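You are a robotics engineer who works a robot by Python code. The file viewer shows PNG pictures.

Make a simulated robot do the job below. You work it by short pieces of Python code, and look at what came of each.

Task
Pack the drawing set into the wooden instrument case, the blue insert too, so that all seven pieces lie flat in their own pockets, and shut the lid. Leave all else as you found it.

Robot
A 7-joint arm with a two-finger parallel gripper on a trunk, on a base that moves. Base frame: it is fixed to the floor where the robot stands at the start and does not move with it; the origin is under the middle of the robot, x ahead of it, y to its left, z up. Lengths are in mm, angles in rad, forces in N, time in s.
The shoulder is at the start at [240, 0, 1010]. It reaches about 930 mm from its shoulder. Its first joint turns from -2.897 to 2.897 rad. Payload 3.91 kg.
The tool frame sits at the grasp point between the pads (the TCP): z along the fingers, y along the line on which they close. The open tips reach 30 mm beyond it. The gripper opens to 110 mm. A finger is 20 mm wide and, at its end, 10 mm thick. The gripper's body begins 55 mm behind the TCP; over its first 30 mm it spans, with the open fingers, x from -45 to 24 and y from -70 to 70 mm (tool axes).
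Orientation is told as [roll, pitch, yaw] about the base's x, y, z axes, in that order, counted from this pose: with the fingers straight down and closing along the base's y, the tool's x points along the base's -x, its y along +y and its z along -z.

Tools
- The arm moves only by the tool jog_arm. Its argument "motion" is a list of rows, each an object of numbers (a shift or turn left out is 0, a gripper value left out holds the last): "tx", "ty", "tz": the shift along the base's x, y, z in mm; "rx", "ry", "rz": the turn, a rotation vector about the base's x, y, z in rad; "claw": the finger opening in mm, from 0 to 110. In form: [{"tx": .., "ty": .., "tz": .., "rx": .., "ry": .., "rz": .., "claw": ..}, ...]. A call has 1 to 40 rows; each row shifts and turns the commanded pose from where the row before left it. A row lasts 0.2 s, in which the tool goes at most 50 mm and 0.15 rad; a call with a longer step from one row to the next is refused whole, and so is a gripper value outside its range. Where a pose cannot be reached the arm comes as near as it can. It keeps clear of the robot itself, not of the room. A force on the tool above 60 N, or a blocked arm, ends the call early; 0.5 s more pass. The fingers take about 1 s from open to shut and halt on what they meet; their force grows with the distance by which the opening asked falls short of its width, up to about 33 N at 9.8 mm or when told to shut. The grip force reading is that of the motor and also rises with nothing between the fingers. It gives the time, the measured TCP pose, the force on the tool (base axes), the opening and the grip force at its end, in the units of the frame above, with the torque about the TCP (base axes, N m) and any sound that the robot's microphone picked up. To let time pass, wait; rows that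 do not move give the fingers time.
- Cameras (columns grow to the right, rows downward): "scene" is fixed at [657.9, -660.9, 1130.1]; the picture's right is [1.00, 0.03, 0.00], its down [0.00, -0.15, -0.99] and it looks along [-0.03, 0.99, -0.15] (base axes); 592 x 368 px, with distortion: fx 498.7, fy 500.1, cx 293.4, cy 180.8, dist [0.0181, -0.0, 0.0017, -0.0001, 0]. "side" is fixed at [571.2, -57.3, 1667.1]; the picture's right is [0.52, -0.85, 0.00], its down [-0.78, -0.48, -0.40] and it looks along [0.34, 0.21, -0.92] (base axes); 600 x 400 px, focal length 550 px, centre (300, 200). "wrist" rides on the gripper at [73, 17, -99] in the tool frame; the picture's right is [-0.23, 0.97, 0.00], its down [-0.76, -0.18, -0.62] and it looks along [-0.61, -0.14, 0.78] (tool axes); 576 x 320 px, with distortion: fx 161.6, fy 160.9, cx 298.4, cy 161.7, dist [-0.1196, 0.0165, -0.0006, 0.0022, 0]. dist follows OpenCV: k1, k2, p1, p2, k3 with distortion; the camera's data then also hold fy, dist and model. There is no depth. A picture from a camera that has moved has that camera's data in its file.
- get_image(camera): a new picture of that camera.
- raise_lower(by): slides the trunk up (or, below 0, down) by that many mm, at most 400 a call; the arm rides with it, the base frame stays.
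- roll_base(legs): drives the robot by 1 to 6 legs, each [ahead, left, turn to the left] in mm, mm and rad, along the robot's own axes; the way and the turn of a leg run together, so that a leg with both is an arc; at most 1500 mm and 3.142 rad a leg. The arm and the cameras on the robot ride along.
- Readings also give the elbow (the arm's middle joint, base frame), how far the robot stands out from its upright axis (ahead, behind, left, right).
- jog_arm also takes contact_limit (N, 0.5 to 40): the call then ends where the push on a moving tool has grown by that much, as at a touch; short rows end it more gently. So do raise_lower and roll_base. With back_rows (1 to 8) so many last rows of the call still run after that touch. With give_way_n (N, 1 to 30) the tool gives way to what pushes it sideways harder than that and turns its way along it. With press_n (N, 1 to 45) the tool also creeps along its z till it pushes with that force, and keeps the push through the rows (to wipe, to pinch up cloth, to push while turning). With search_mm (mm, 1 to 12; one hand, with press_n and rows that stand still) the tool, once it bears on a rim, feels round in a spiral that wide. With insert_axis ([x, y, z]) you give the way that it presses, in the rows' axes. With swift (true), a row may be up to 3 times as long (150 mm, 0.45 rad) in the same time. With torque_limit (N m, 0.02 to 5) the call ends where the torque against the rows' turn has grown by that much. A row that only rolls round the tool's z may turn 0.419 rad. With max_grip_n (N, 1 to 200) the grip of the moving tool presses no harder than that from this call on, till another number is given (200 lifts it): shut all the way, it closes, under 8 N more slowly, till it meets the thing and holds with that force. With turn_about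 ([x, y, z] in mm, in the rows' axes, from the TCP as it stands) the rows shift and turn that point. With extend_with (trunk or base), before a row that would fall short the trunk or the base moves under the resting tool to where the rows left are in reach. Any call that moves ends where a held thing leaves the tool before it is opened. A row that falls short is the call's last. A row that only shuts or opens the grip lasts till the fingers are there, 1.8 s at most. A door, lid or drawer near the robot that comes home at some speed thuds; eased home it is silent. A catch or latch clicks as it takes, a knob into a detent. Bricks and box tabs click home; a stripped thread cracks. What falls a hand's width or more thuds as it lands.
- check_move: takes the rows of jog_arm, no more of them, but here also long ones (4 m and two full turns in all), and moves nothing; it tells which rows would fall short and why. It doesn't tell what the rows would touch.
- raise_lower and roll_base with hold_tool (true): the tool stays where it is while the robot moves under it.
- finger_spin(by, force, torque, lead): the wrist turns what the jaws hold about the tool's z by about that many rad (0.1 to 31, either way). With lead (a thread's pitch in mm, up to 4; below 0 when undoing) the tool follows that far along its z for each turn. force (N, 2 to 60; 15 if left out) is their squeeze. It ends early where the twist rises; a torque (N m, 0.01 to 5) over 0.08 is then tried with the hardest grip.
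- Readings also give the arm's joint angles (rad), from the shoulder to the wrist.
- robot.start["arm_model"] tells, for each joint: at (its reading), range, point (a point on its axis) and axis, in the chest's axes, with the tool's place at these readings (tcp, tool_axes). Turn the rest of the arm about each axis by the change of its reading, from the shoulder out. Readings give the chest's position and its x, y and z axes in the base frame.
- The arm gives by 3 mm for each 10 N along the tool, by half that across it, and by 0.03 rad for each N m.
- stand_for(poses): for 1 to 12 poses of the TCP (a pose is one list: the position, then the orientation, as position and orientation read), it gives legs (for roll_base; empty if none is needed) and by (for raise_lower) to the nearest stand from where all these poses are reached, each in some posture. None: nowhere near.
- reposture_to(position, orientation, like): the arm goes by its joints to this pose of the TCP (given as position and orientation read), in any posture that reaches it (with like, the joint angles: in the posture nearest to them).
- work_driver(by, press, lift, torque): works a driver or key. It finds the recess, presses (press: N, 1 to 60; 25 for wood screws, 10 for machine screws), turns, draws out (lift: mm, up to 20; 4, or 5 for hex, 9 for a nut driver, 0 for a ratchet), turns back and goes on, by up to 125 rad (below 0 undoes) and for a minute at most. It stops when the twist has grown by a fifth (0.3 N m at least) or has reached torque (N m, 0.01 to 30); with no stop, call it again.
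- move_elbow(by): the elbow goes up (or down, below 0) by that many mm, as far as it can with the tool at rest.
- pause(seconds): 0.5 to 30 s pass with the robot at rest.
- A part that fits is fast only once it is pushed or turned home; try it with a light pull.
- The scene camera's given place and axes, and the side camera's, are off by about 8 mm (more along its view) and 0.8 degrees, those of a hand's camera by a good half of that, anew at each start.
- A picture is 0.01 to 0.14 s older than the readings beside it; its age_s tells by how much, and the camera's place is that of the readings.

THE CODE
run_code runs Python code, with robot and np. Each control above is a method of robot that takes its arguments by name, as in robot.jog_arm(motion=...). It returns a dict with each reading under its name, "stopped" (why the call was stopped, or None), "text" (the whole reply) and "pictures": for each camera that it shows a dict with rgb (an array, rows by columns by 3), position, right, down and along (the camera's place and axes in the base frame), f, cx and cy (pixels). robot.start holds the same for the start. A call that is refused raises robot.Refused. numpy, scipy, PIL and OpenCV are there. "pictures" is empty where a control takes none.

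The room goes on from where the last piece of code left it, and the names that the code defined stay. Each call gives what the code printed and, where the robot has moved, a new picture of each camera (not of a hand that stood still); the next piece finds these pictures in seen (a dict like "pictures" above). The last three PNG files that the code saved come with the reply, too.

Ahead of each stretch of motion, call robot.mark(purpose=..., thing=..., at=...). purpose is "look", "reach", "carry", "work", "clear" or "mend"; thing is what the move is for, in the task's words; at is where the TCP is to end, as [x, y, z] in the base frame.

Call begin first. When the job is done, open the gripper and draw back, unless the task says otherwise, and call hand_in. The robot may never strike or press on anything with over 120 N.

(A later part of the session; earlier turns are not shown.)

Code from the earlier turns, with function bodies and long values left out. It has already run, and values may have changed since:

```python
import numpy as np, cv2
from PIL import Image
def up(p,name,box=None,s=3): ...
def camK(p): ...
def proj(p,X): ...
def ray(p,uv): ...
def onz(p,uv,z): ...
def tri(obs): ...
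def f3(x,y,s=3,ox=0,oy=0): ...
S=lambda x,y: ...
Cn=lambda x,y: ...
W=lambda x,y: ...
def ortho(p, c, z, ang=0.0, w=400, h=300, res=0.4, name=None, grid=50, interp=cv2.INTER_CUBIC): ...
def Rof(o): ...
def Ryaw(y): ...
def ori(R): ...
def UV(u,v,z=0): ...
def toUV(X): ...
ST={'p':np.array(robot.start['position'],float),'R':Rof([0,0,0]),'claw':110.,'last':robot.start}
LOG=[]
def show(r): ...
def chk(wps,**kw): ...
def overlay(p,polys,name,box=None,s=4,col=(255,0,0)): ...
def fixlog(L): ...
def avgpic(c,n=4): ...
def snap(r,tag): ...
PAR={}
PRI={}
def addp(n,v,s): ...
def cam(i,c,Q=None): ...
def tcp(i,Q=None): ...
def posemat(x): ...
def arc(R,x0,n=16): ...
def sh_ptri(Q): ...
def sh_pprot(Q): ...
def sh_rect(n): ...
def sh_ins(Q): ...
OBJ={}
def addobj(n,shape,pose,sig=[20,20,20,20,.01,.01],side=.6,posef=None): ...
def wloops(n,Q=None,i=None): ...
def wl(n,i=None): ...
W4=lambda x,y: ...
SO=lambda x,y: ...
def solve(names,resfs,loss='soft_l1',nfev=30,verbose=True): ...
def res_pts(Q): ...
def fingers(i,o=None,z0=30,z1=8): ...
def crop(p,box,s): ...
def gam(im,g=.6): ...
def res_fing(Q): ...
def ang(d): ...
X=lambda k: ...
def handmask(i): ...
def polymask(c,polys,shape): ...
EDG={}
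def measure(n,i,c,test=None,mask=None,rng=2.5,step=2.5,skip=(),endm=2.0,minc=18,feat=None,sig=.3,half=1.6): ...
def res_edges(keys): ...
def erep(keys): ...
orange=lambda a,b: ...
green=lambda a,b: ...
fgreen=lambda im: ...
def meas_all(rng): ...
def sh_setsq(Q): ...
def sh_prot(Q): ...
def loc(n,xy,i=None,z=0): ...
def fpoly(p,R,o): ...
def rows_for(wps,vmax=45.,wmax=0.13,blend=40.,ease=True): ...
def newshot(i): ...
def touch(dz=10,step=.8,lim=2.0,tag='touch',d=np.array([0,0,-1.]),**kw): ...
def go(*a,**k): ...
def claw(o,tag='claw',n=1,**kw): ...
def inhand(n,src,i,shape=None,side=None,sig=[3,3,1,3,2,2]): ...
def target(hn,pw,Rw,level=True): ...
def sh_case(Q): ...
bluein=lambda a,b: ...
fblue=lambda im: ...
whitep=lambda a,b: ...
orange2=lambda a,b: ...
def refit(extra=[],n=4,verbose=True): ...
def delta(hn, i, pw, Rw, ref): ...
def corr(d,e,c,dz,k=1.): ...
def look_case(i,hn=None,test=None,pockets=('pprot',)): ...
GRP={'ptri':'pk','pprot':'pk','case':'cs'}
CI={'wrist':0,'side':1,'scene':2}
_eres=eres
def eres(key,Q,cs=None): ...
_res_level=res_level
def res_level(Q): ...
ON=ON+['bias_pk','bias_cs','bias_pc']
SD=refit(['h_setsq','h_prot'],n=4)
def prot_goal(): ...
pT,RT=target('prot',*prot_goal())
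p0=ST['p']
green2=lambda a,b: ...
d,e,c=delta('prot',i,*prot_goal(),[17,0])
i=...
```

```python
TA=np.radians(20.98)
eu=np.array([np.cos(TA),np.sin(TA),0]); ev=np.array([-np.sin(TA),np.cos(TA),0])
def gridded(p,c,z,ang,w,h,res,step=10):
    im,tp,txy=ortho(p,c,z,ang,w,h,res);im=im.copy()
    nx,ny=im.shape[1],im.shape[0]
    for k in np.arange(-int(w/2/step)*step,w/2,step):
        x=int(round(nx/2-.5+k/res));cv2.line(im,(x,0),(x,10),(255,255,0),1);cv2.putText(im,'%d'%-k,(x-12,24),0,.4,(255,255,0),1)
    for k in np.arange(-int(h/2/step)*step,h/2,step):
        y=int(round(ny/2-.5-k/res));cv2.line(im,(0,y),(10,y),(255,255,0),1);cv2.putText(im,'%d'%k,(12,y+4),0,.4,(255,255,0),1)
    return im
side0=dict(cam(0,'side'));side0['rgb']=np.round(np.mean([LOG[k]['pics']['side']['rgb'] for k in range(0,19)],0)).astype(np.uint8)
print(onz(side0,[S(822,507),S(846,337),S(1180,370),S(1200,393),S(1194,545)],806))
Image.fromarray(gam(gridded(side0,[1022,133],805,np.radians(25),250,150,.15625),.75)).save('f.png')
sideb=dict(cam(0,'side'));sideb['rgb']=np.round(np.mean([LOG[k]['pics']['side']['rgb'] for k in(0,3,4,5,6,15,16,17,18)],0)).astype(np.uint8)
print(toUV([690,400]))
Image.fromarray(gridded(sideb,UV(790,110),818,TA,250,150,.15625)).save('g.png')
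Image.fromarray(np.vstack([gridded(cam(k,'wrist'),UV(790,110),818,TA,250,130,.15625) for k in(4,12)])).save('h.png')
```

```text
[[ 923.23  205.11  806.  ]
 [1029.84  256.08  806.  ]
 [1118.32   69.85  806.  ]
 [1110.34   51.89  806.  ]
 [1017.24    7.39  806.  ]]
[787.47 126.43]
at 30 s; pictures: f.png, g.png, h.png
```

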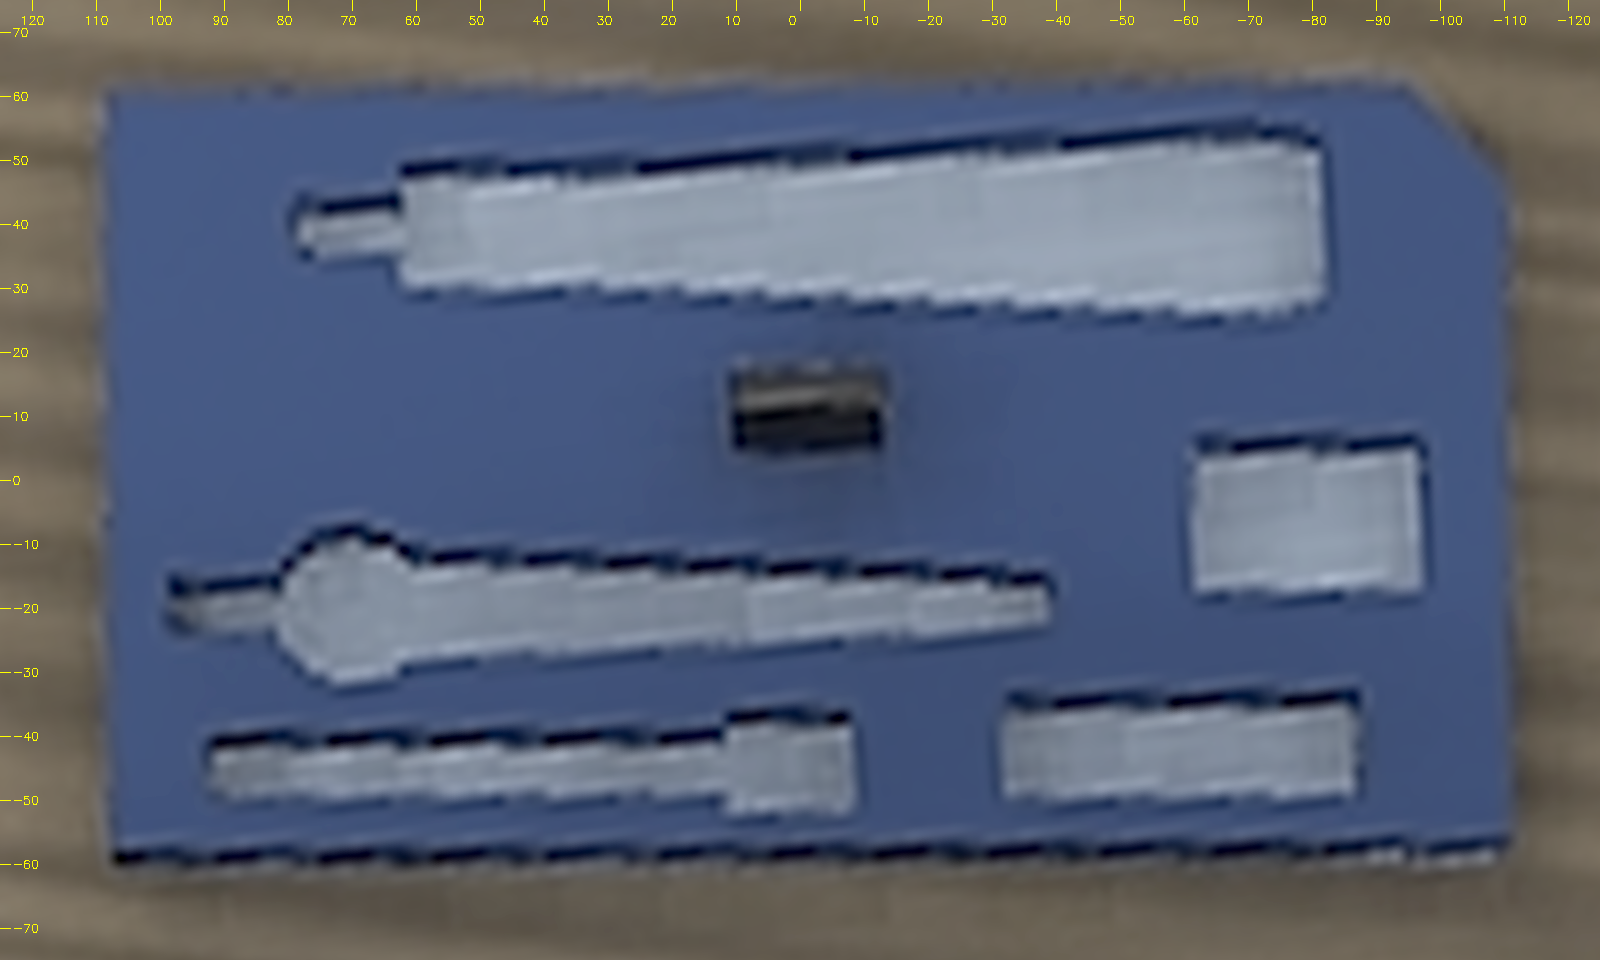

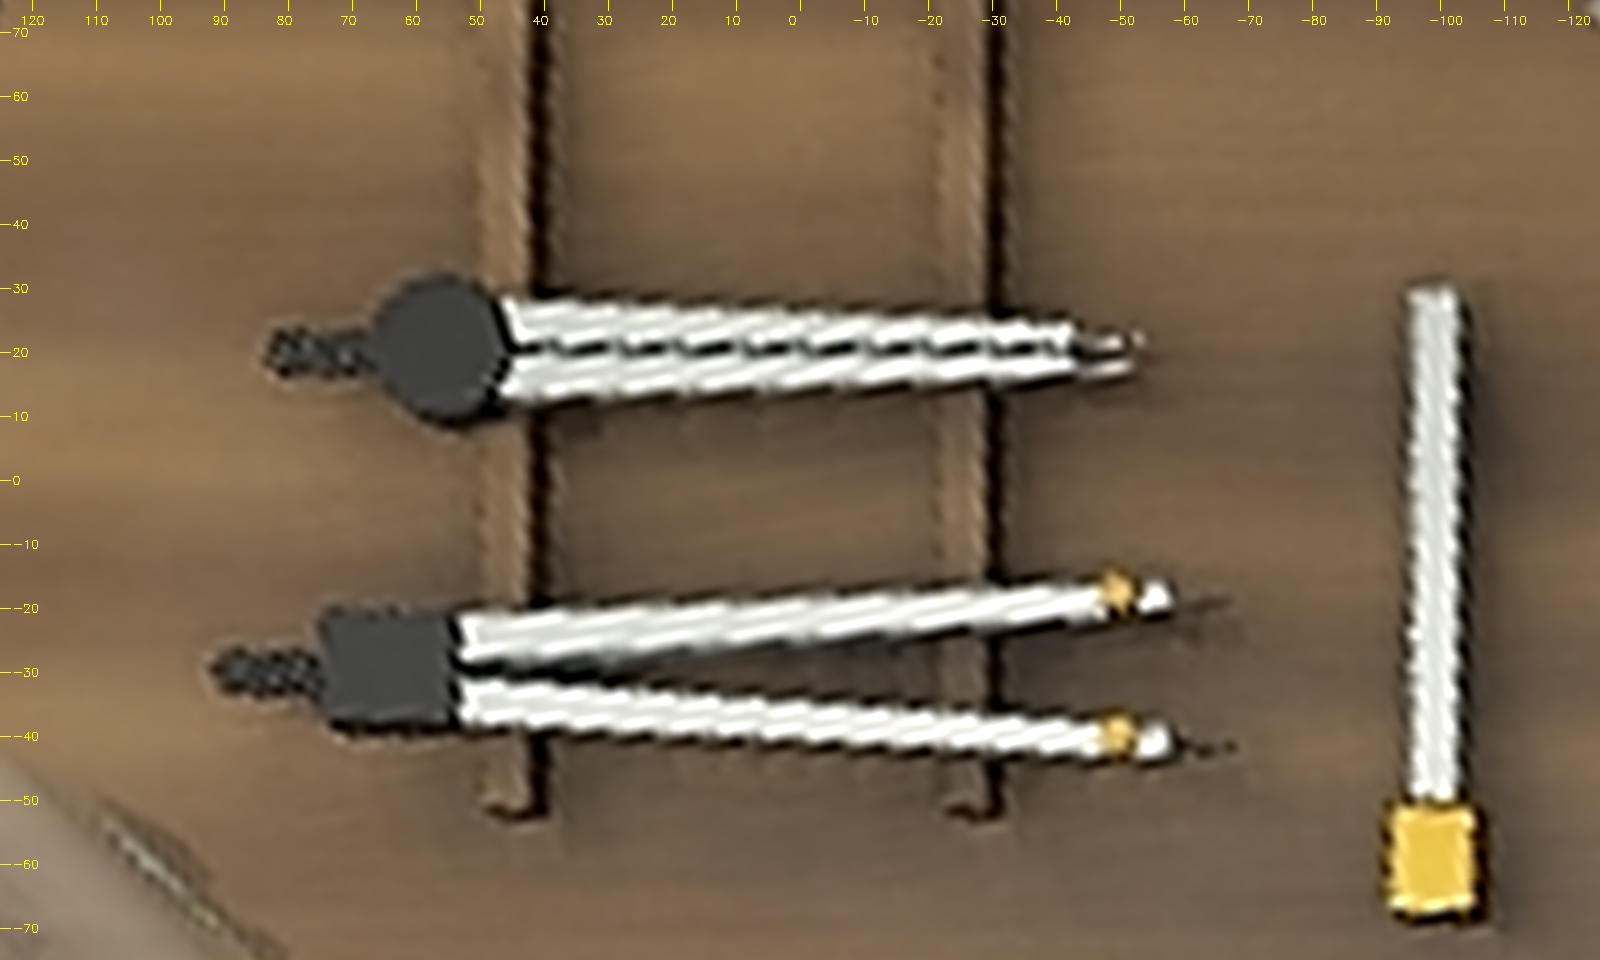

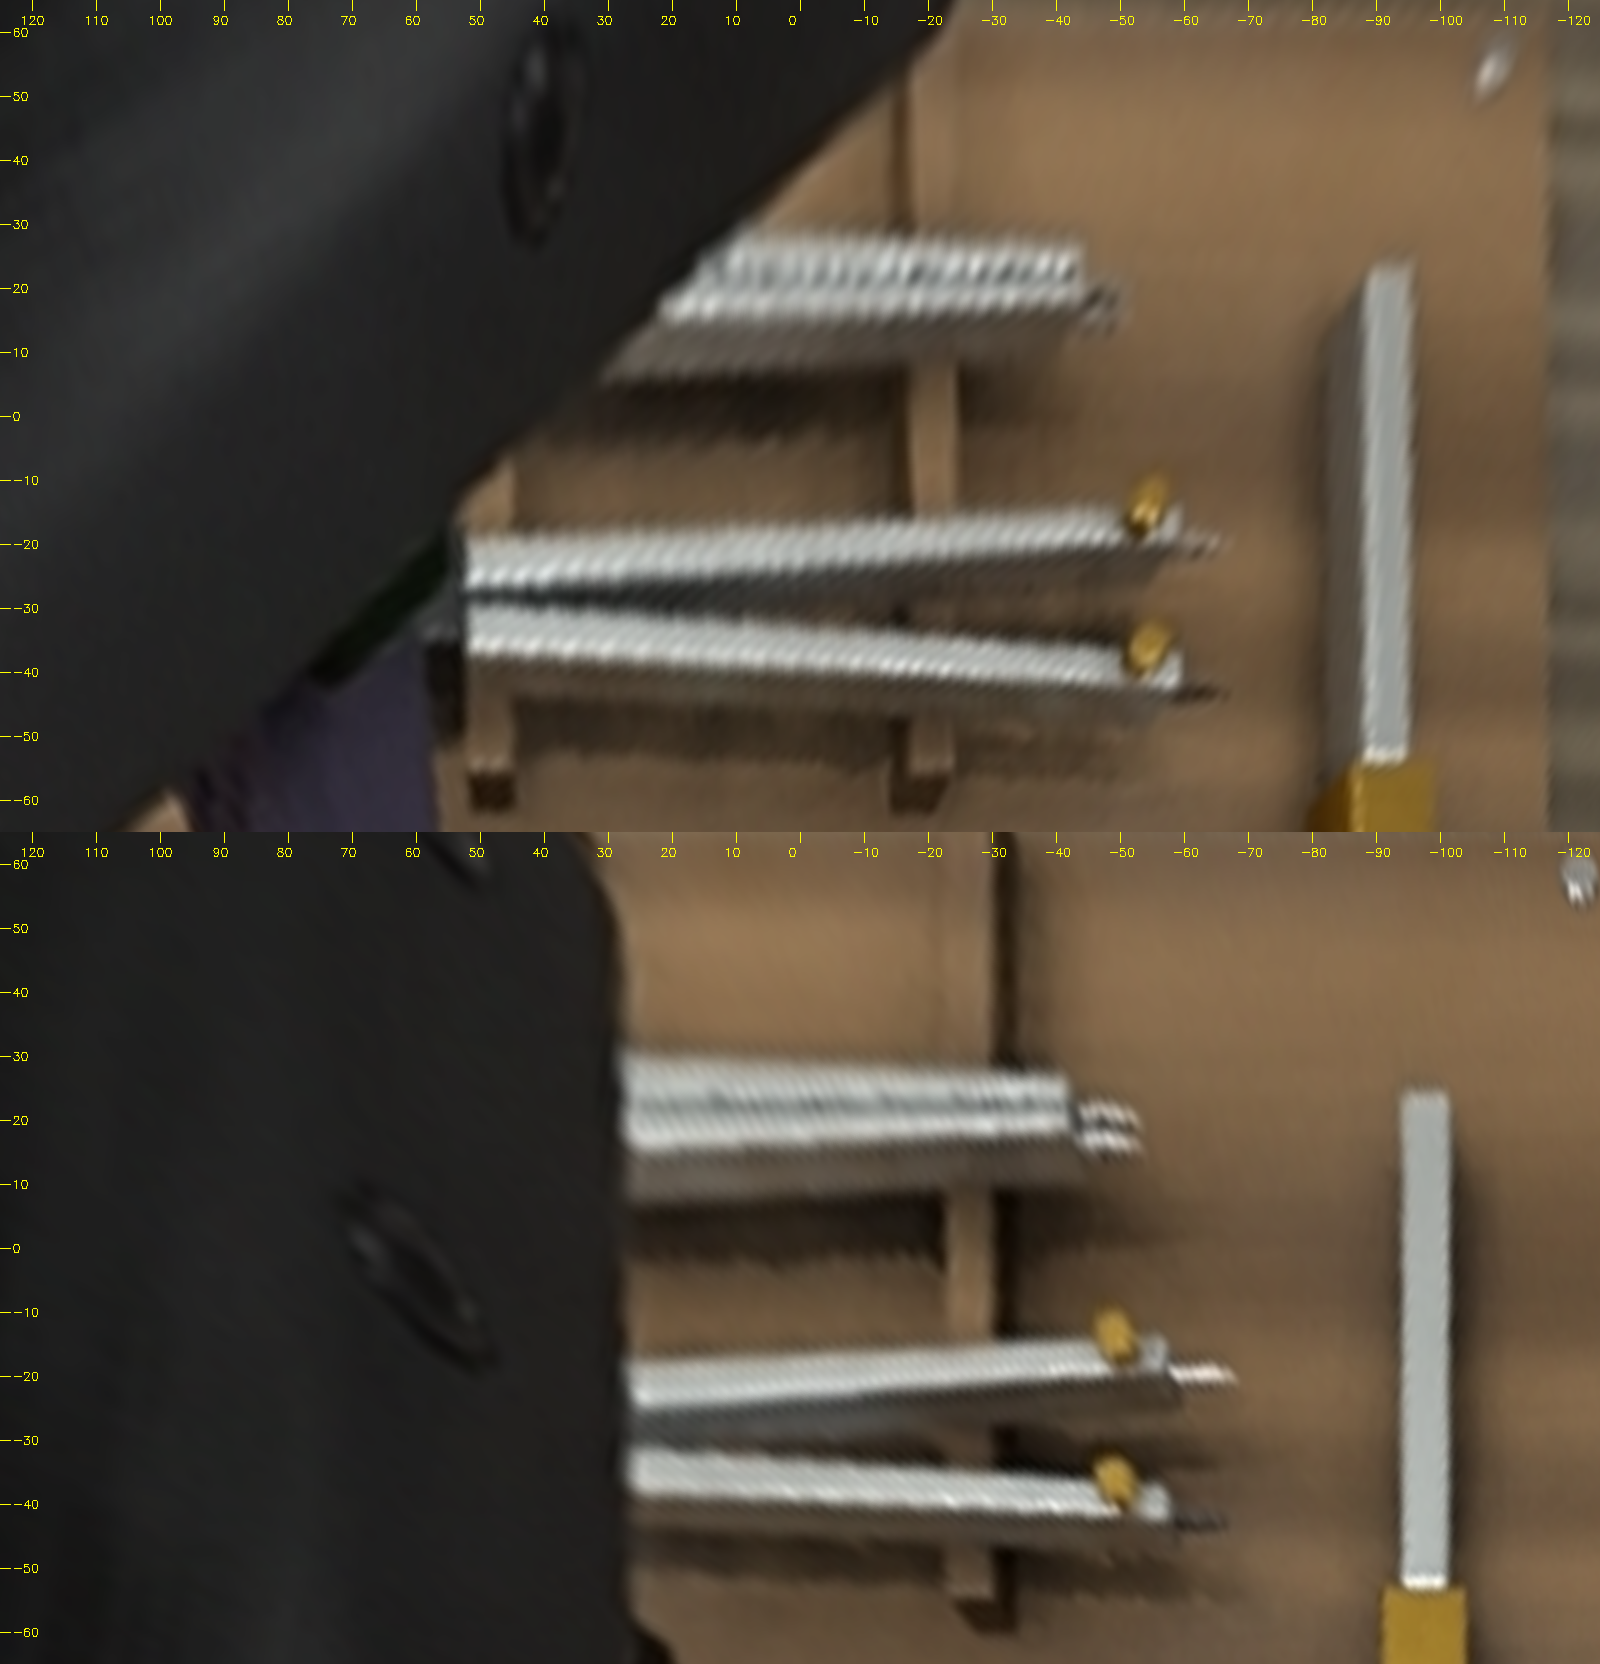

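```python
print(robot.stand_for(poses=[[*UV(1082,25,835),0,0,1.94],[*UV(1045,-225,840),0,0,2.0],[*UV(760,150,845),0,0,1.94],[*UV(685,-208,850),0,0,1.94],[*UV(612,-208,860),0,0,1.94]])['text'])
robot.mark(purpose='reach',thing='compass',at=UV(760,150,846).round(1).tolist())
p0=ST['p']
r=go([(p0+[0,0,45],),([660,70,905],None,32),([585,130,905],Ryaw(np.pi/2))],'clear of case',blend=30)
Image.fromarray(crop(LOG[-1]['pics']['side'],(190,240,380,380),8)).save('g.png')
```

```text
legs: [[300.0, 150.0, 0.0]]
by: -200.0
t 31.9 pos [583.3, 130.2, 905.7] ori [-0.001, 0.002, 1.568] F [0.2, 0.9, -0.3] T [0.01, 0.01, -0.01] open 32.1 gf 0.2 
 q [-1.506, 1.751, 1.356, 2.227, 1.297, 1.625, 0.824] elbow [297.5, 352.3, 1080.5] stopped None
   ["joints allow a turn about the tool's z of: [2.094, -1.745]"]
 log 19 clear of case err [-1.7  0.2  0.7]
  mean pose [583.57 130.37 905.88] [  -0.37    2.39 1568.22]
at 32 s; pictures: scene, wrist, side, g.png
```

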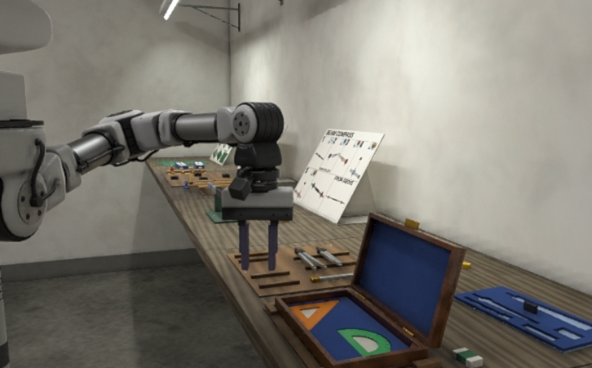

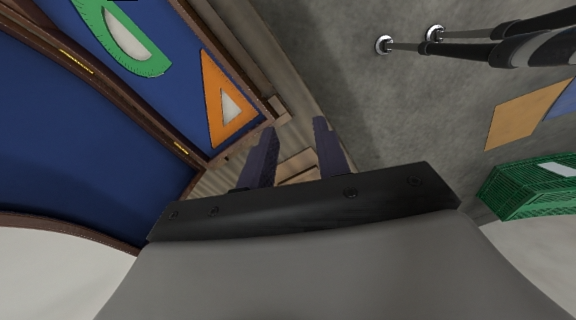

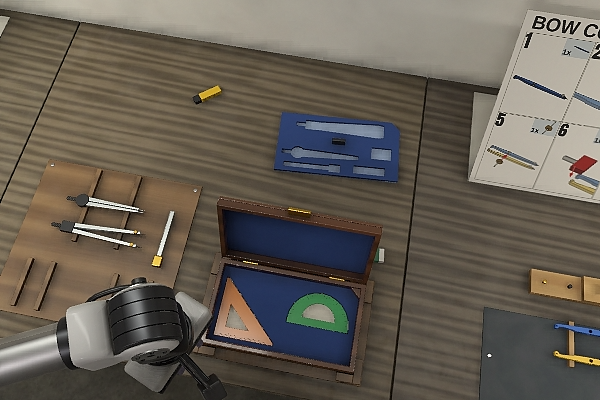

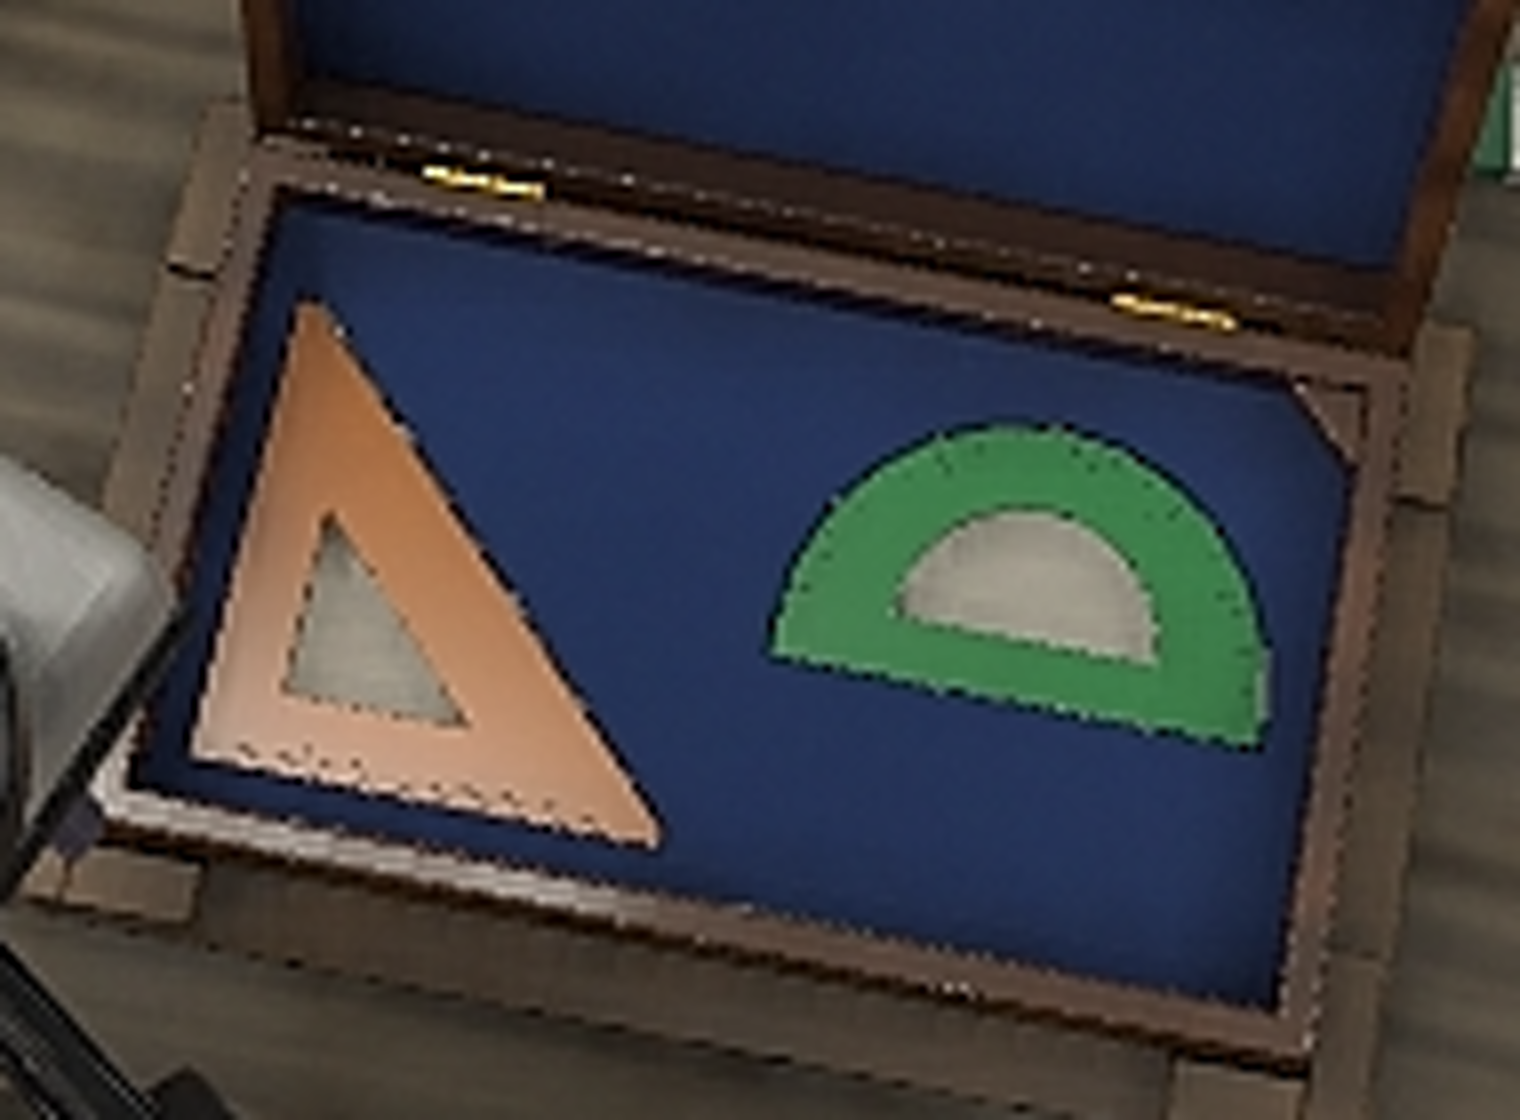

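```python
c=cam(19,'wrist')
print('floor',onz(c,[[383,44],[435,33],[477,195],[495,218],[485,150],[497,98]],0.))
print('edge',toUV(onz(c,[[250,30],[290,85],[330,160]],800.)),toUV(onz(cam(15,'wrist'),[[415,20],[400,140]],800.)))
c=cam(15,'wrist');print(onz(c,[[420,43],[458,61],[431,112]],0.))
im,_,_=ortho(cam(19,'wrist'),[200,0],0,0,w=2400,h=1600,res=3);im2,_,_=ortho(cam(0,'wrist'),[200,0],0,0,w=2400,h=1600,res=3);im3,_,_=ortho(cam(1,'wrist'),[200,0],0,0,w=2400,h=1600,res=3);im4,tp,_=ortho(cam(12,'wrist'),[200,0],0,0,w=2400,h=1600,res=3)
ims=[]
for a in(im,im2,im3,im4):
    a=a.copy();q=tp([UV(175+x,-10+y)[:2] for x,y in[(340,340),(340,-340),(-340,-340),(-340,340)]]);cv2.polylines(a,[q.astype(np.int32)],True,(255,0,0),1);ims.append(a)
Image.fromarray(np.vstack([np.hstack(ims[:2]),np.hstack(ims[2:])])).save('f.png')
```

```text
floor [[  121.45   162.83     0.  ]
 [ -172.42   148.3      0.  ]
 [-1176.12  1826.93     0.  ]
 [-1870.72  2596.65     0.  ]
 [ -897.03  1103.33     0.  ]
 [ -750.15   608.88     0.  ]]
edge [[ 585.43 -180.73  800.  ]
 [ 584.6  -109.55  800.  ]
 [ 598.62   20.3   800.  ]] [[ 570.56 -323.4   800.  ]
 [ 570.5  -210.94  800.  ]]
[[ 112.69 -178.08   -0.  ]
 [-163.58 -154.99    0.  ]
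 [-176.44  160.55    0.  ]]
at 32 s; pictures: f.png
```

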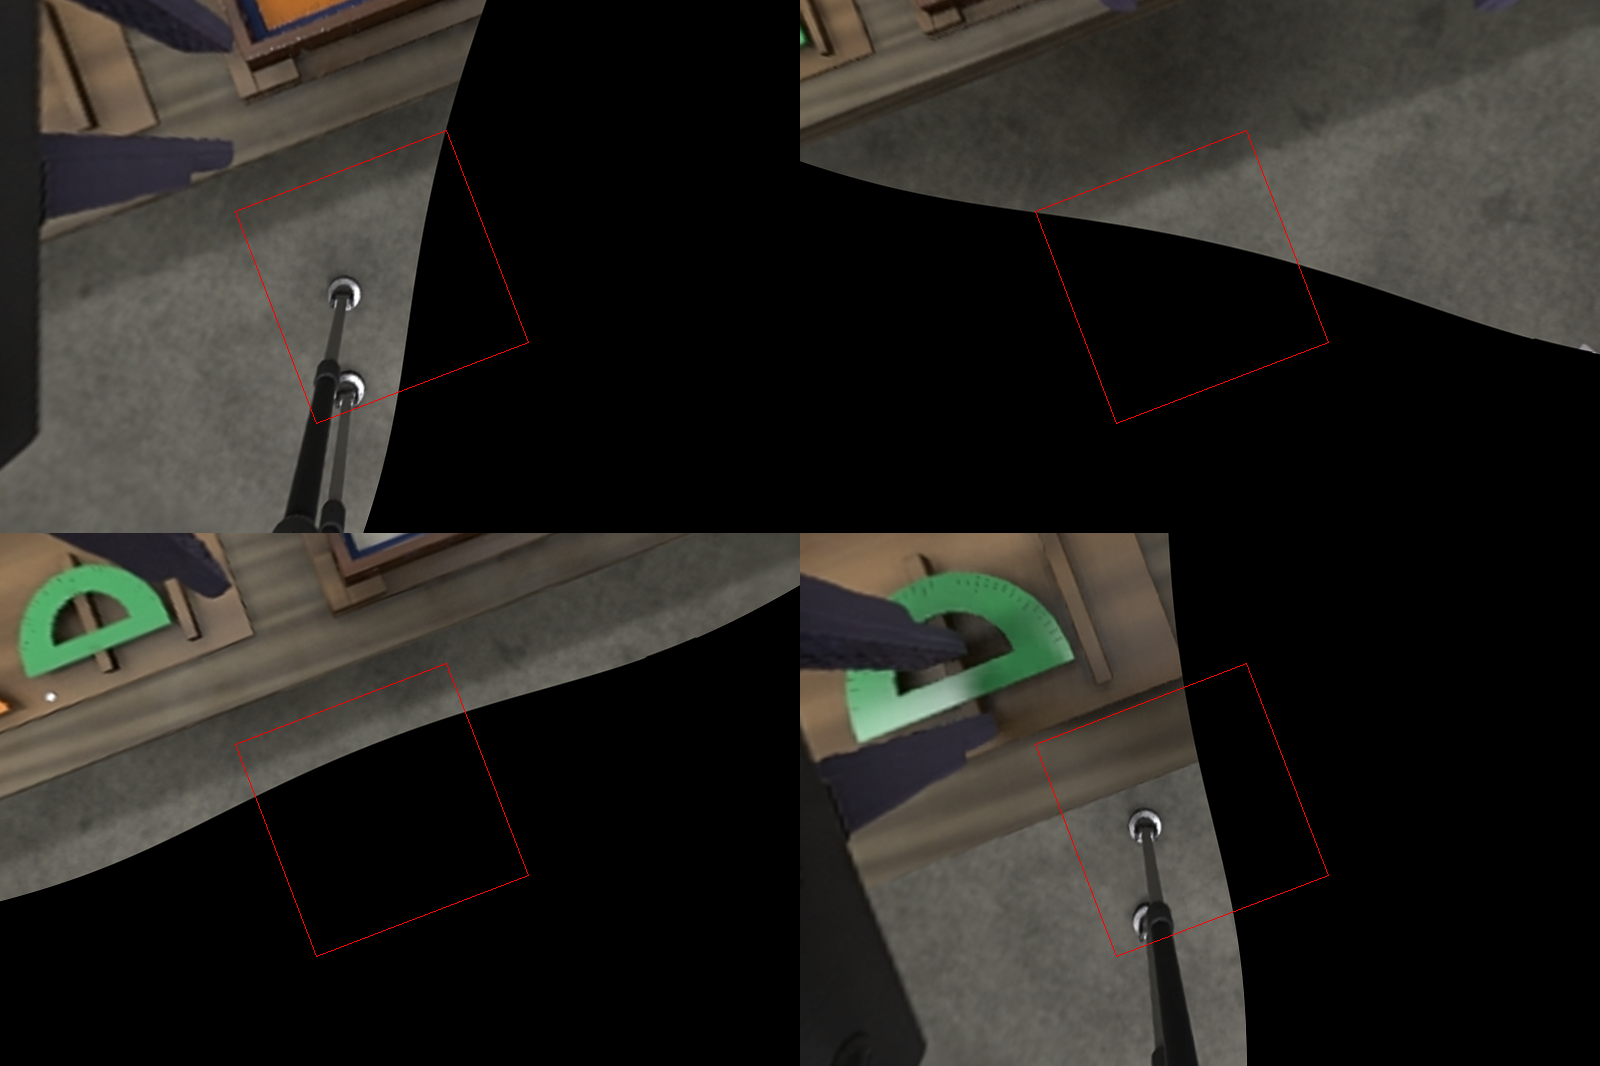

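```python
r=robot.roll_base(legs=[[182,26,0.366]]);print(r['text'])
ST['p']=np.array(r['position'],float);ST['R']=Rof(r['orientation']);ST['last']=r
i=snap(r,'after roll');newshot(i);print(i,toUV(LOG[i]['p']),toUV(r['robot x, y, heading'][:2]))
up(LOG[-1]['pics']['wrist'],'w.png',(100,0,500,220),s=4)
```

```text
clock: 33.7
position: [665.4, 389.8, 905.3]
orientation: [0.001, 0.002, 1.937]
ft_force: [0.3, -0.3, -0.9]
ft_torque: [-0.04, 0.02, 0.0]
opening: 32.1
gripper_force: 0.1
joint angles: [-1.503, 1.752, 1.358, 2.225, 1.297, 1.627, 0.82]
elbow: [319.1, 491.7, 1080.7]
trunk travel left (down, up): [-524.0, 158.0]
robot x, y, heading: [170.0, 58.1, 0.369]
stands out: [640.0, 340.0, 423.0, 340.0]
chest position: [299.6, 108.7, 1008.5]
chest axes: [[0.9331, 0.3597, -0.0001], [-0.3597, 0.9331, -0.0001], [0.0001, 0.0002, 1.0]]
20 [761.06 126.13 905.05] [179.53  -6.62]
at 34 s; pictures: scene, wrist, side, w.png
```

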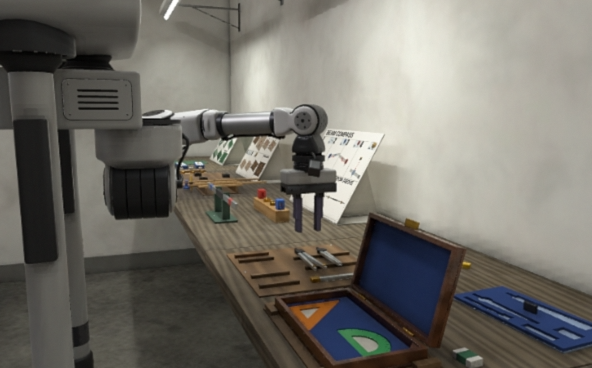

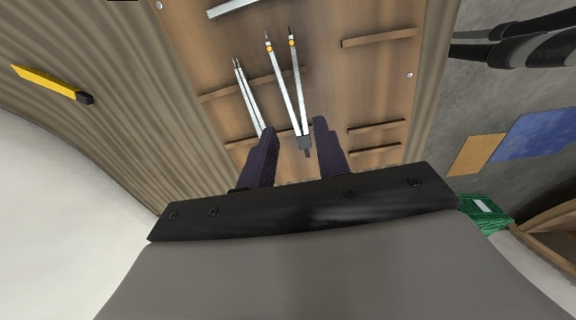

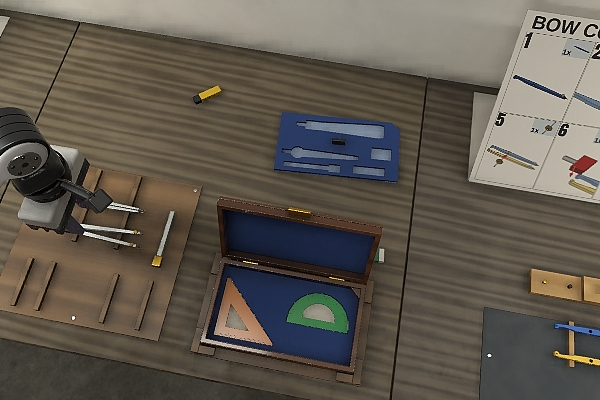

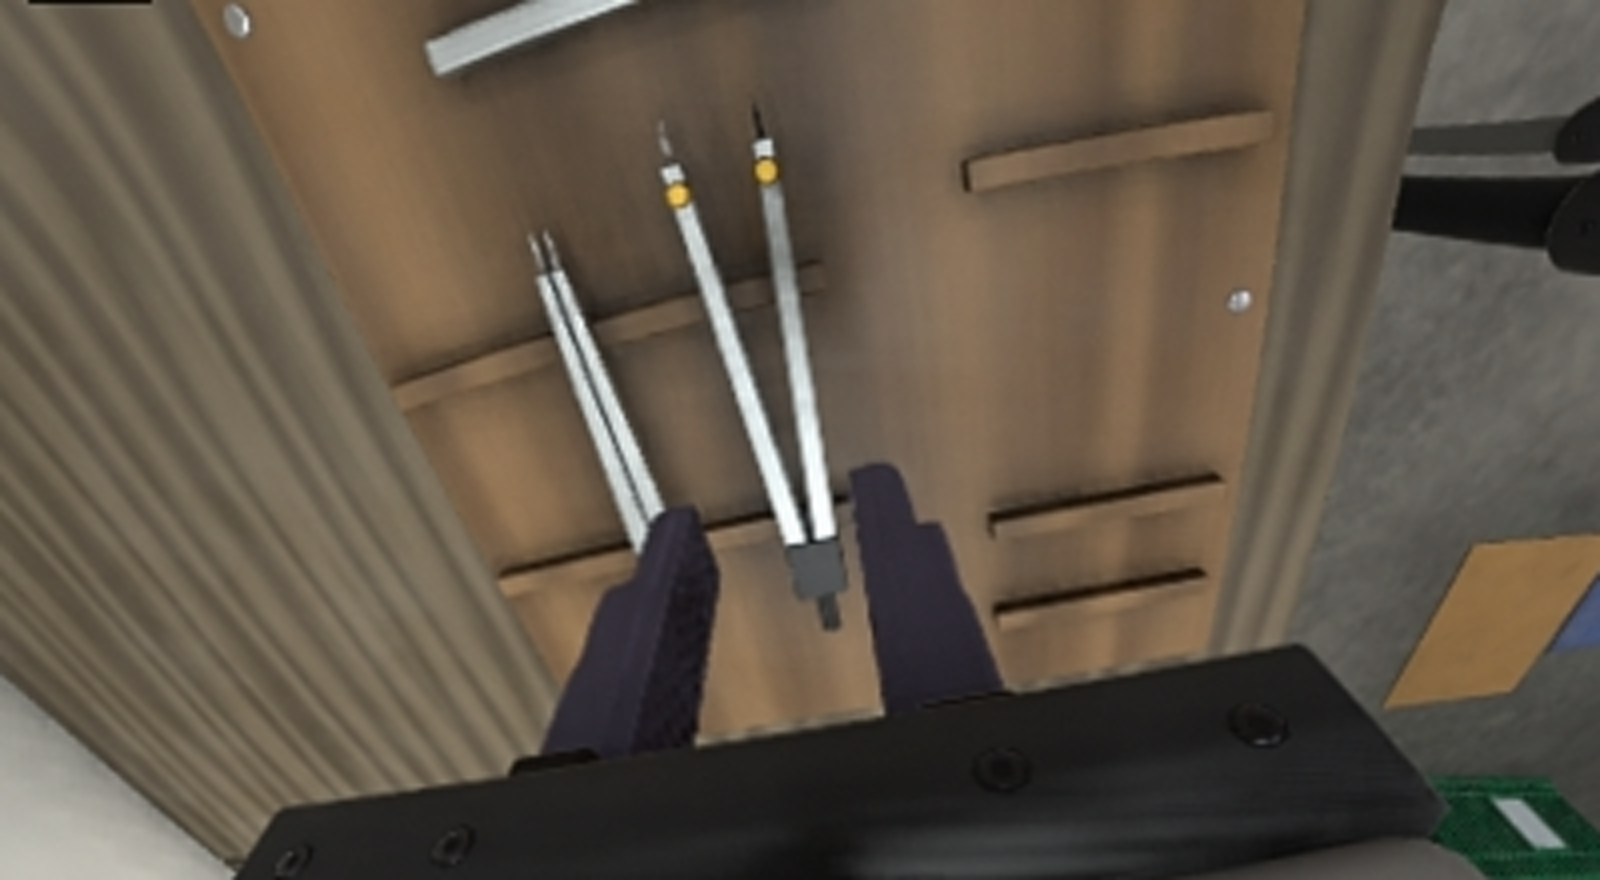

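```python
def wloops(n,Q=None,i=None):
    Q=PAR if Q is None else Q
    p,R=OBJ[n]['posef'](Q,i); return [((l if l.shape[1]==3 else np.c_[l,np.zeros(len(l))])@R.T+p,t,R[:,2]) for l,t in OBJ[n]['shape'](Q)]
def cl_(q,z=0.): q=np.array(q,float); q=np.vstack([q,q[:1]]); return np.c_[q,np.full(len(q),z)]
def rect(x0,x1,y0,y1,z=0.): return cl_([[x0,y0],[x1,y0],[x1,y1],[x0,y1]],z)
def legs(xi0,xo0,xi1,xo1,L): return [(cl_([[xi1,-L],[xo1,-L],[xo0,0],[xi0,0]]),7),(cl_([[-xo1,-L],[-xi1,-L],[-xi0,0],[-xo0,0]]),7)]
def sh_comp(Q):
    xi0,xo0,xi1,xo1,L,hw,hl,hz=Q['s_comp']; return legs(xi0,xo0,xi1,xo1,L)+[(rect(-hw,hw,0,hl,hz),8)]
def sh_div(Q):
    xo0,xo1,L,R,cy,hz=Q['s_div'];a=np.linspace(-.9,np.pi+.9,15)
    return [(cl_([[-xo1,-L],[xo1,-L],[xo0,0],[-xo0,0]]),7),(np.c_[R*np.cos(a),cy+R*np.sin(a),np.full(15,hz)],8)]
def sh_ext(Q):
    w,L,hw,hl,hz=Q['s_ext']; return [(rect(-w,w,0,L),7),(rect(-hw,hw,-hl,0,hz),9)]
addp('s_comp',[1.5,8,9,14,110.5,8.7,21.5,1],[2,2,2,2,3,2,3,1.5]);addobj('comp',sh_comp,[*UV(760.5,163,819.5),21,0,0],[20,20,20,20,.3,.3],side=0)
addp('s_div',[7.7,4,88,11,10,1],[2,2,3,2,3,1.5]);addobj('div',sh_div,[*UV(810.3,156,819.5),21,0,0],[20,20,20,20,.3,.3],side=0)
addp('s_ext',[3.6,80,6.5,17,2],[2,3,2,3,2]);addobj('ext',sh_ext,[*UV(738,12,812),21-90,0,0],[20,20,20,20,1.5,.3],side=0)
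wht=lambda a,b:a.mean()>b.mean()+25 and a.max()-a.min()<30 and a.mean()>105
wht_b=lambda a,b:a.mean()>b.mean()+20 and a.mean()>95
dark=lambda a,b:a.max()-a.min()<22 and a.mean()<110 and b[0]-b[2]>25
fbl=lambda im:im[...,2]
brass=lambda a,b:a[0]-a[2]>85 and (b[0]-b[2])<(a[0]-a[2])-25
fyel=lambda im:(im[...,0]+im[...,1])/2-im[...,2]*.7
def measure2(n,i,c,specs,**kw):
    # specs: (loops, test, feat, skip)
    nl=[len(l)-1 for l,t in OBJ[n]['shape'](PAR)];out=[]
    for loops,test,feat,skip in specs:
        sk=[(li,e) for li in range(len(nl)) for e in range(nl[li]) if li not in loops]+list(skip)
        measure(n,i,c,test,feat=feat,skip=sk,**kw);out.append(EDG[n,i,c])
    EDG[n,i,c]=np.vstack(out);return len(EDG[n,i,c])
fdark=lambda im:np.dstack([im[...,0],(im[...,0]-im[...,2])])
SP={'comp':[([0,1],wht_b,fbl,[]),([2],dark,fdark,[(2,0)])],'div':[([0],wht_b,fbl,[]),([1],dark,fdark,[])],'ext':[([0],wht_b,fbl,[(0,0)]),([1],brass,fyel,[])]}
KW=dict(endm=1.3,step=2,half=1.3)
V={'comp':[(20,'wrist'),(12,'wrist'),(13,'wrist'),(3,'wrist'),(0,'side')],'div':[(20,'wrist'),(12,'wrist'),(13,'wrist'),(3,'wrist'),(0,'side')],'ext':[(20,'wrist'),(12,'wrist'),(13,'wrist'),(2,'wrist'),(3,'wrist'),(4,'wrist'),(0,'side')]}
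PRI['dp20']=(np.zeros(6),np.array([1,1,1,2,2,2.]))
for rng in(2.5,1.5,1.2):
    for n in V:
        for i,c in V[n]: measure2(n,i,c,SP[n],rng=rng,sig=.3 if c=='wrist' else .5,**KW)
    ks=[k for k in EDG if k[0] in V]
    SD=solve(['o_comp','s_comp','o_div','s_div','o_ext','s_ext','dp20'],[res_edges(ks)],nfev=5)
erep(ks)
for n in SD: print(n,PAR[n],SD[n])
Image.fromarray(np.vstack([overlay(cam(20,'wrist'),wl('comp')+wl('div')+wl('ext'),None,(180,0,380,165),7),overlay(cam(12,'wrist'),wl('comp')+wl('div')+wl('ext'),None,(70,80,270,205),7)])).save('f.png')
```

```text
cost 562.1361256413674 1462 it 4
cost 422.981084995393 1511 it 3
cost 425.4355272738415 1518 it 4
('comp', 20, 'wrist') 213 mean 0.14 rms 0.14
('comp', 12, 'wrist') 102 mean -0.09 rms 0.18
('comp', 13, 'wrist') 96 mean -0.08 rms 0.21
('comp', 3, 'wrist') 193 mean -0.09 rms 0.16
('comp', 0, 'side') 141 mean -0.05 rms 0.22
('div', 20, 'wrist') 64 mean 0.09 rms 0.08
('div', 12, 'wrist') 42 mean -0.06 rms 0.16
('div', 13, 'wrist') 39 mean -0.08 rms 0.06
('div', 3, 'wrist') 61 mean -0.09 rms 0.14
('div', 0, 'side') 64 mean -0.01 rms 0.22
('ext', 20, 'wrist') 30 mean 0.16 rms 0.10
('ext', 12, 'wrist') 91 mean -0.05 rms 0.22
('ext', 13, 'wrist') 93 mean -0.04 rms 0.23
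('ext', 2, 'wrist') 29 mean 0.01 rms 0.24
('ext', 3, 'wrist') 82 mean 0.00 rms 0.22
('ext', 4, 'wrist') 74 mean 0.06 rms 0.21
('ext', 0, 'side') 61 mean 0.13 rms 0.11
o_comp [651.59 422.92 819.6   21.06   0.04  -0.38] [0.13 0.18 0.12 0.08 0.08 0.19]
s_comp [  1.43   8.2    9.15  13.72 109.47   9.47  21.65   1.37] [0.06 0.06 0.06 0.06 0.21 0.17 0.34 0.24]
o_div [700.56 434.56 819.37  21.09  -0.13  -0.42] [0.25 0.56 0.17 0.16 0.16 0.28]
s_div [ 7.51  3.9  87.57 12.3   9.27 -0.05] [0.1  0.07 0.61 0.31 0.87 0.88]
o_ext [686.3  276.76 812.5  -69.21   0.02  -0.02] [0.12 0.05 0.07 0.04 0.09 0.24]
s_ext [ 3.63 82.1   6.56 16.23  0.87] [0.02 0.22 0.04 0.13 0.1 ]
dp20 [-0.43 -0.78  0.65 -0.15 -1.05  3.75] [0.19 0.21 0.29 1.84 1.87 1.19]
at 34 s; pictures: none, as the robot has not moved
```

```python
Image.fromarray(np.vstack([overlay(cam(20,'wrist'),wl('comp')+wl('div')+wl('ext'),None,(180,0,380,165),7),overlay(cam(12,'wrist'),wl('comp')+wl('div')+wl('ext'),None,(70,80,270,205),7)])).save('ov.png')
```

```text
at 34 s; pictures: none, as the robot has not moved
```

View /workdir/runs/start0/ov.png

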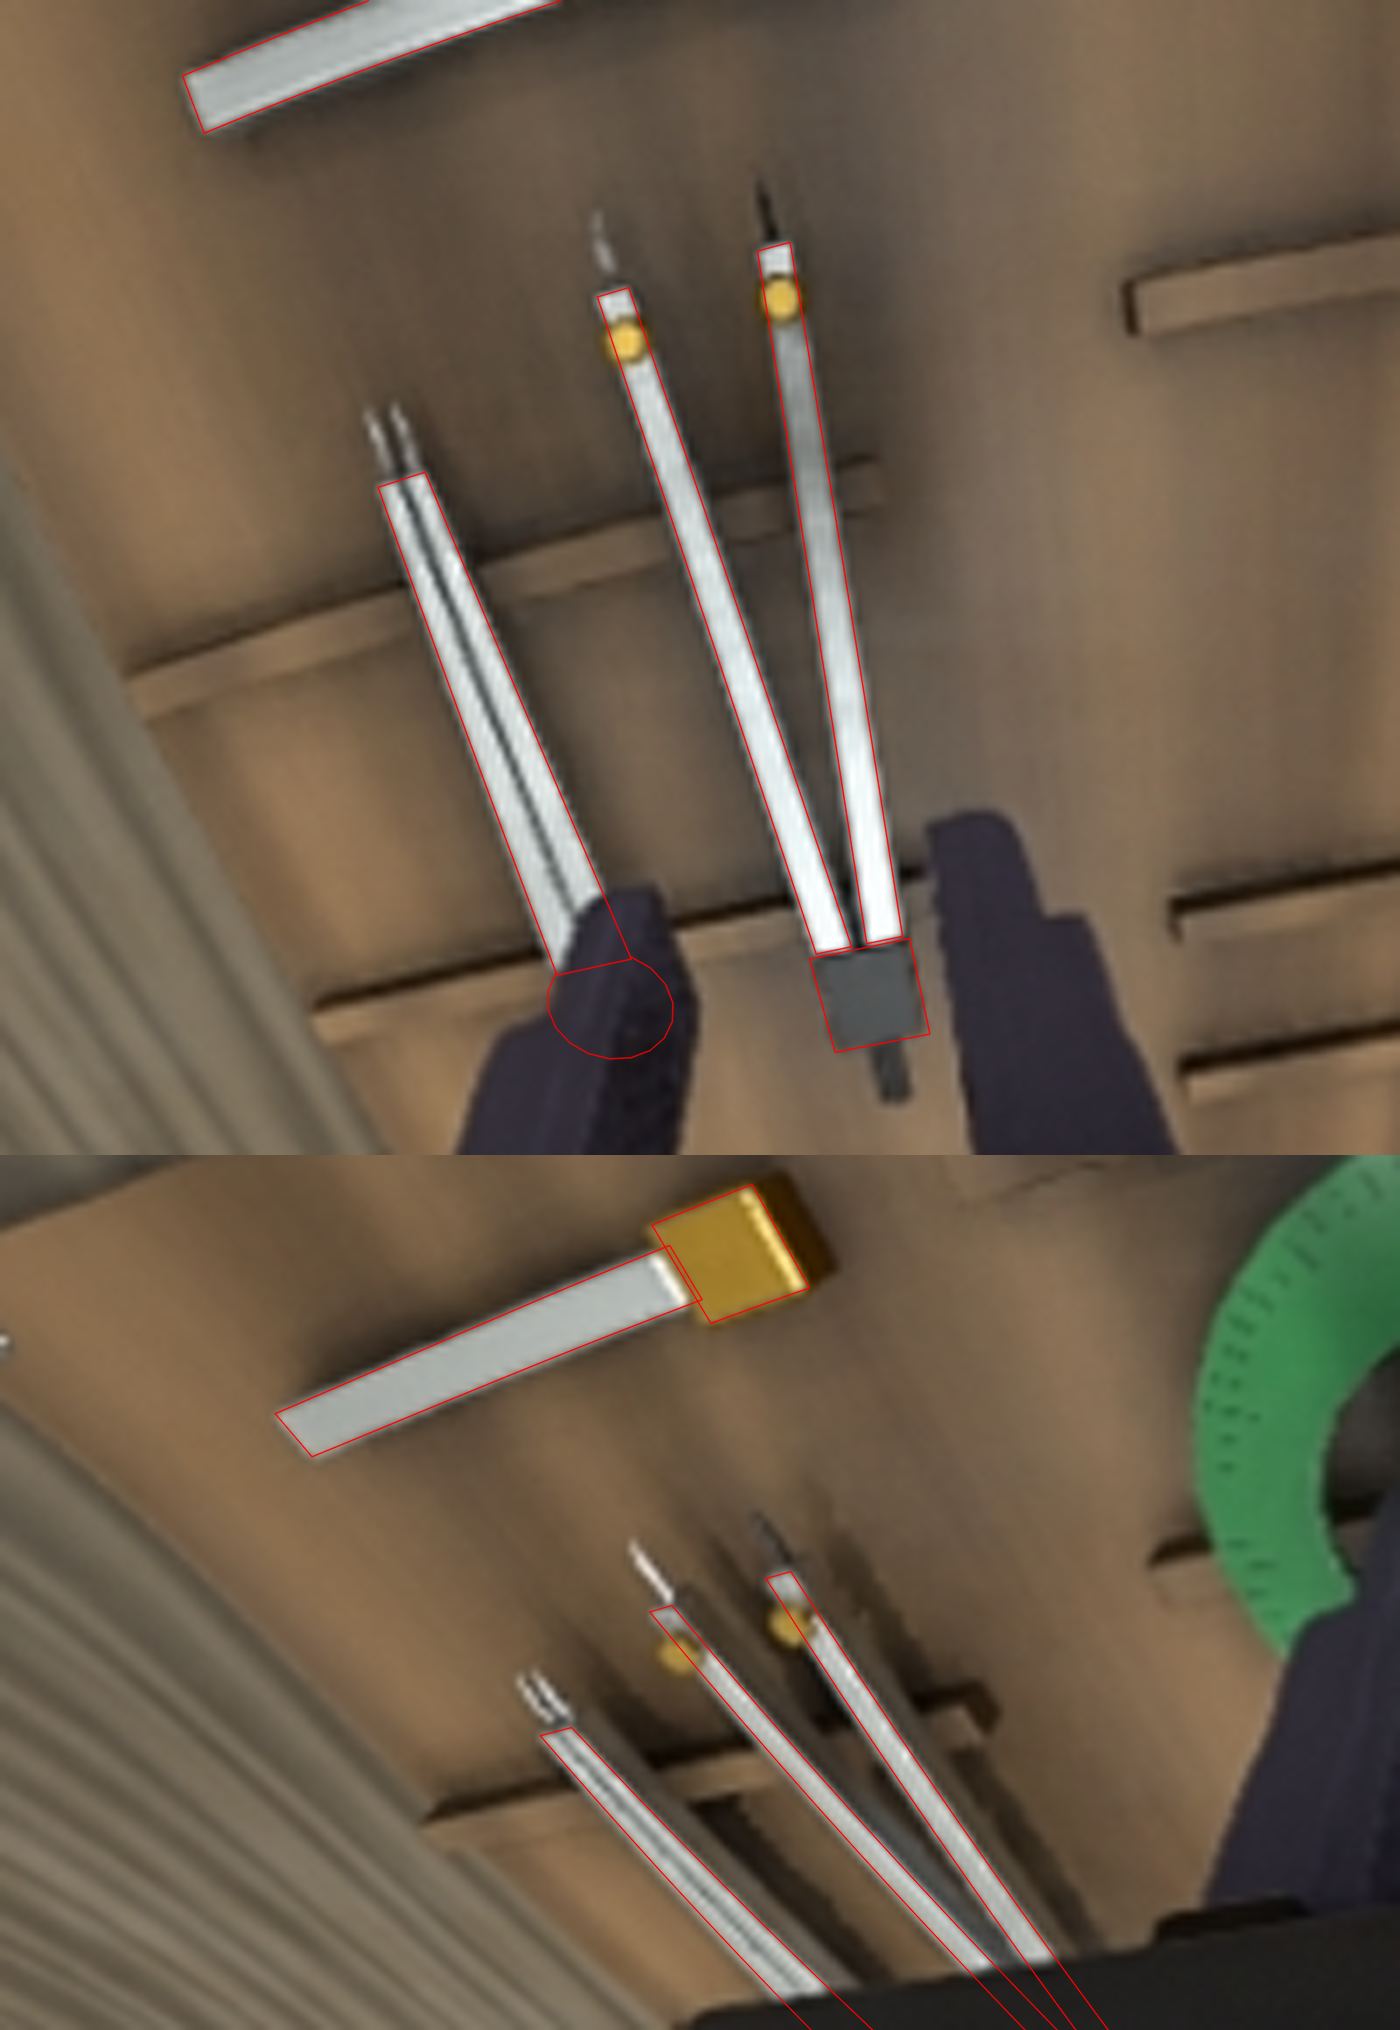

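```python
g=loc('comp',[0,-22]);yawg=np.radians(PAR['o_comp'][3]+90)
gp=np.array([g[0],g[1],845.7])
r=go([(gp+[0,0,20],Ryaw(yawg)),(gp,)],'at compass',vmax=25,blend=15,extra=[{}])
i=len(LOG)-1
def locate(i,names,rngs=(2.5,1.5),extra=[],mask=None):
    for rng in rngs:
        for n in names: measure2(n,i,'wrist',SP[n],rng=rng,mask=mask,**KW)
        solve(['dp%d'%i]+extra,[res_edges([k for k in EDG if k[1]==i or any(k[0]==e[2:] or k[0]==e[2:]+'_h' for e in extra)])],verbose=False,nfev=6)
    erep([k for k in EDG if k[1]==i]);print('tcp',tcp(i)[0],ori(tcp(i)[1])*1000,'cmd',ST['p'])
locate(i,['comp','div'])
overlay(cam(i,'wrist'),wl('comp')+wl('div')+fingers(i),'f.png',(160,0,380,190),6);
```

```text
t 34.8 pos [659.1, 400.9, 846.5] ori [-0.001, 0.0, 1.941] F [-0.2, 0.1, 0.0] T [-0.05, -0.01, -0.03] open 32.1 gf 0.1 
 q [-1.531, 1.681, 1.496, 2.251, 1.436, 1.56, 0.846] elbow [311.1, 494.6, 1051.7] stopped None
   ["joints allow a turn about the tool's z of: [2.094, -3.665]"]
 log 21 at compass err [-0.4  -1.49  0.8 ]
  mean pose [659.74 400.71 846.23] [   0.73    0.49 1940.16]
('comp', 21, 'wrist') 309 mean 0.14 rms 0.22
('div', 21, 'wrist') 87 mean 0.08 rms 0.12
tcp [659.16 401.4  846.42] [   1.55    0.24 1943.04] cmd [659.5  402.39 845.7 ]
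at 35 s; pictures: scene, wrist, side, f.png
```

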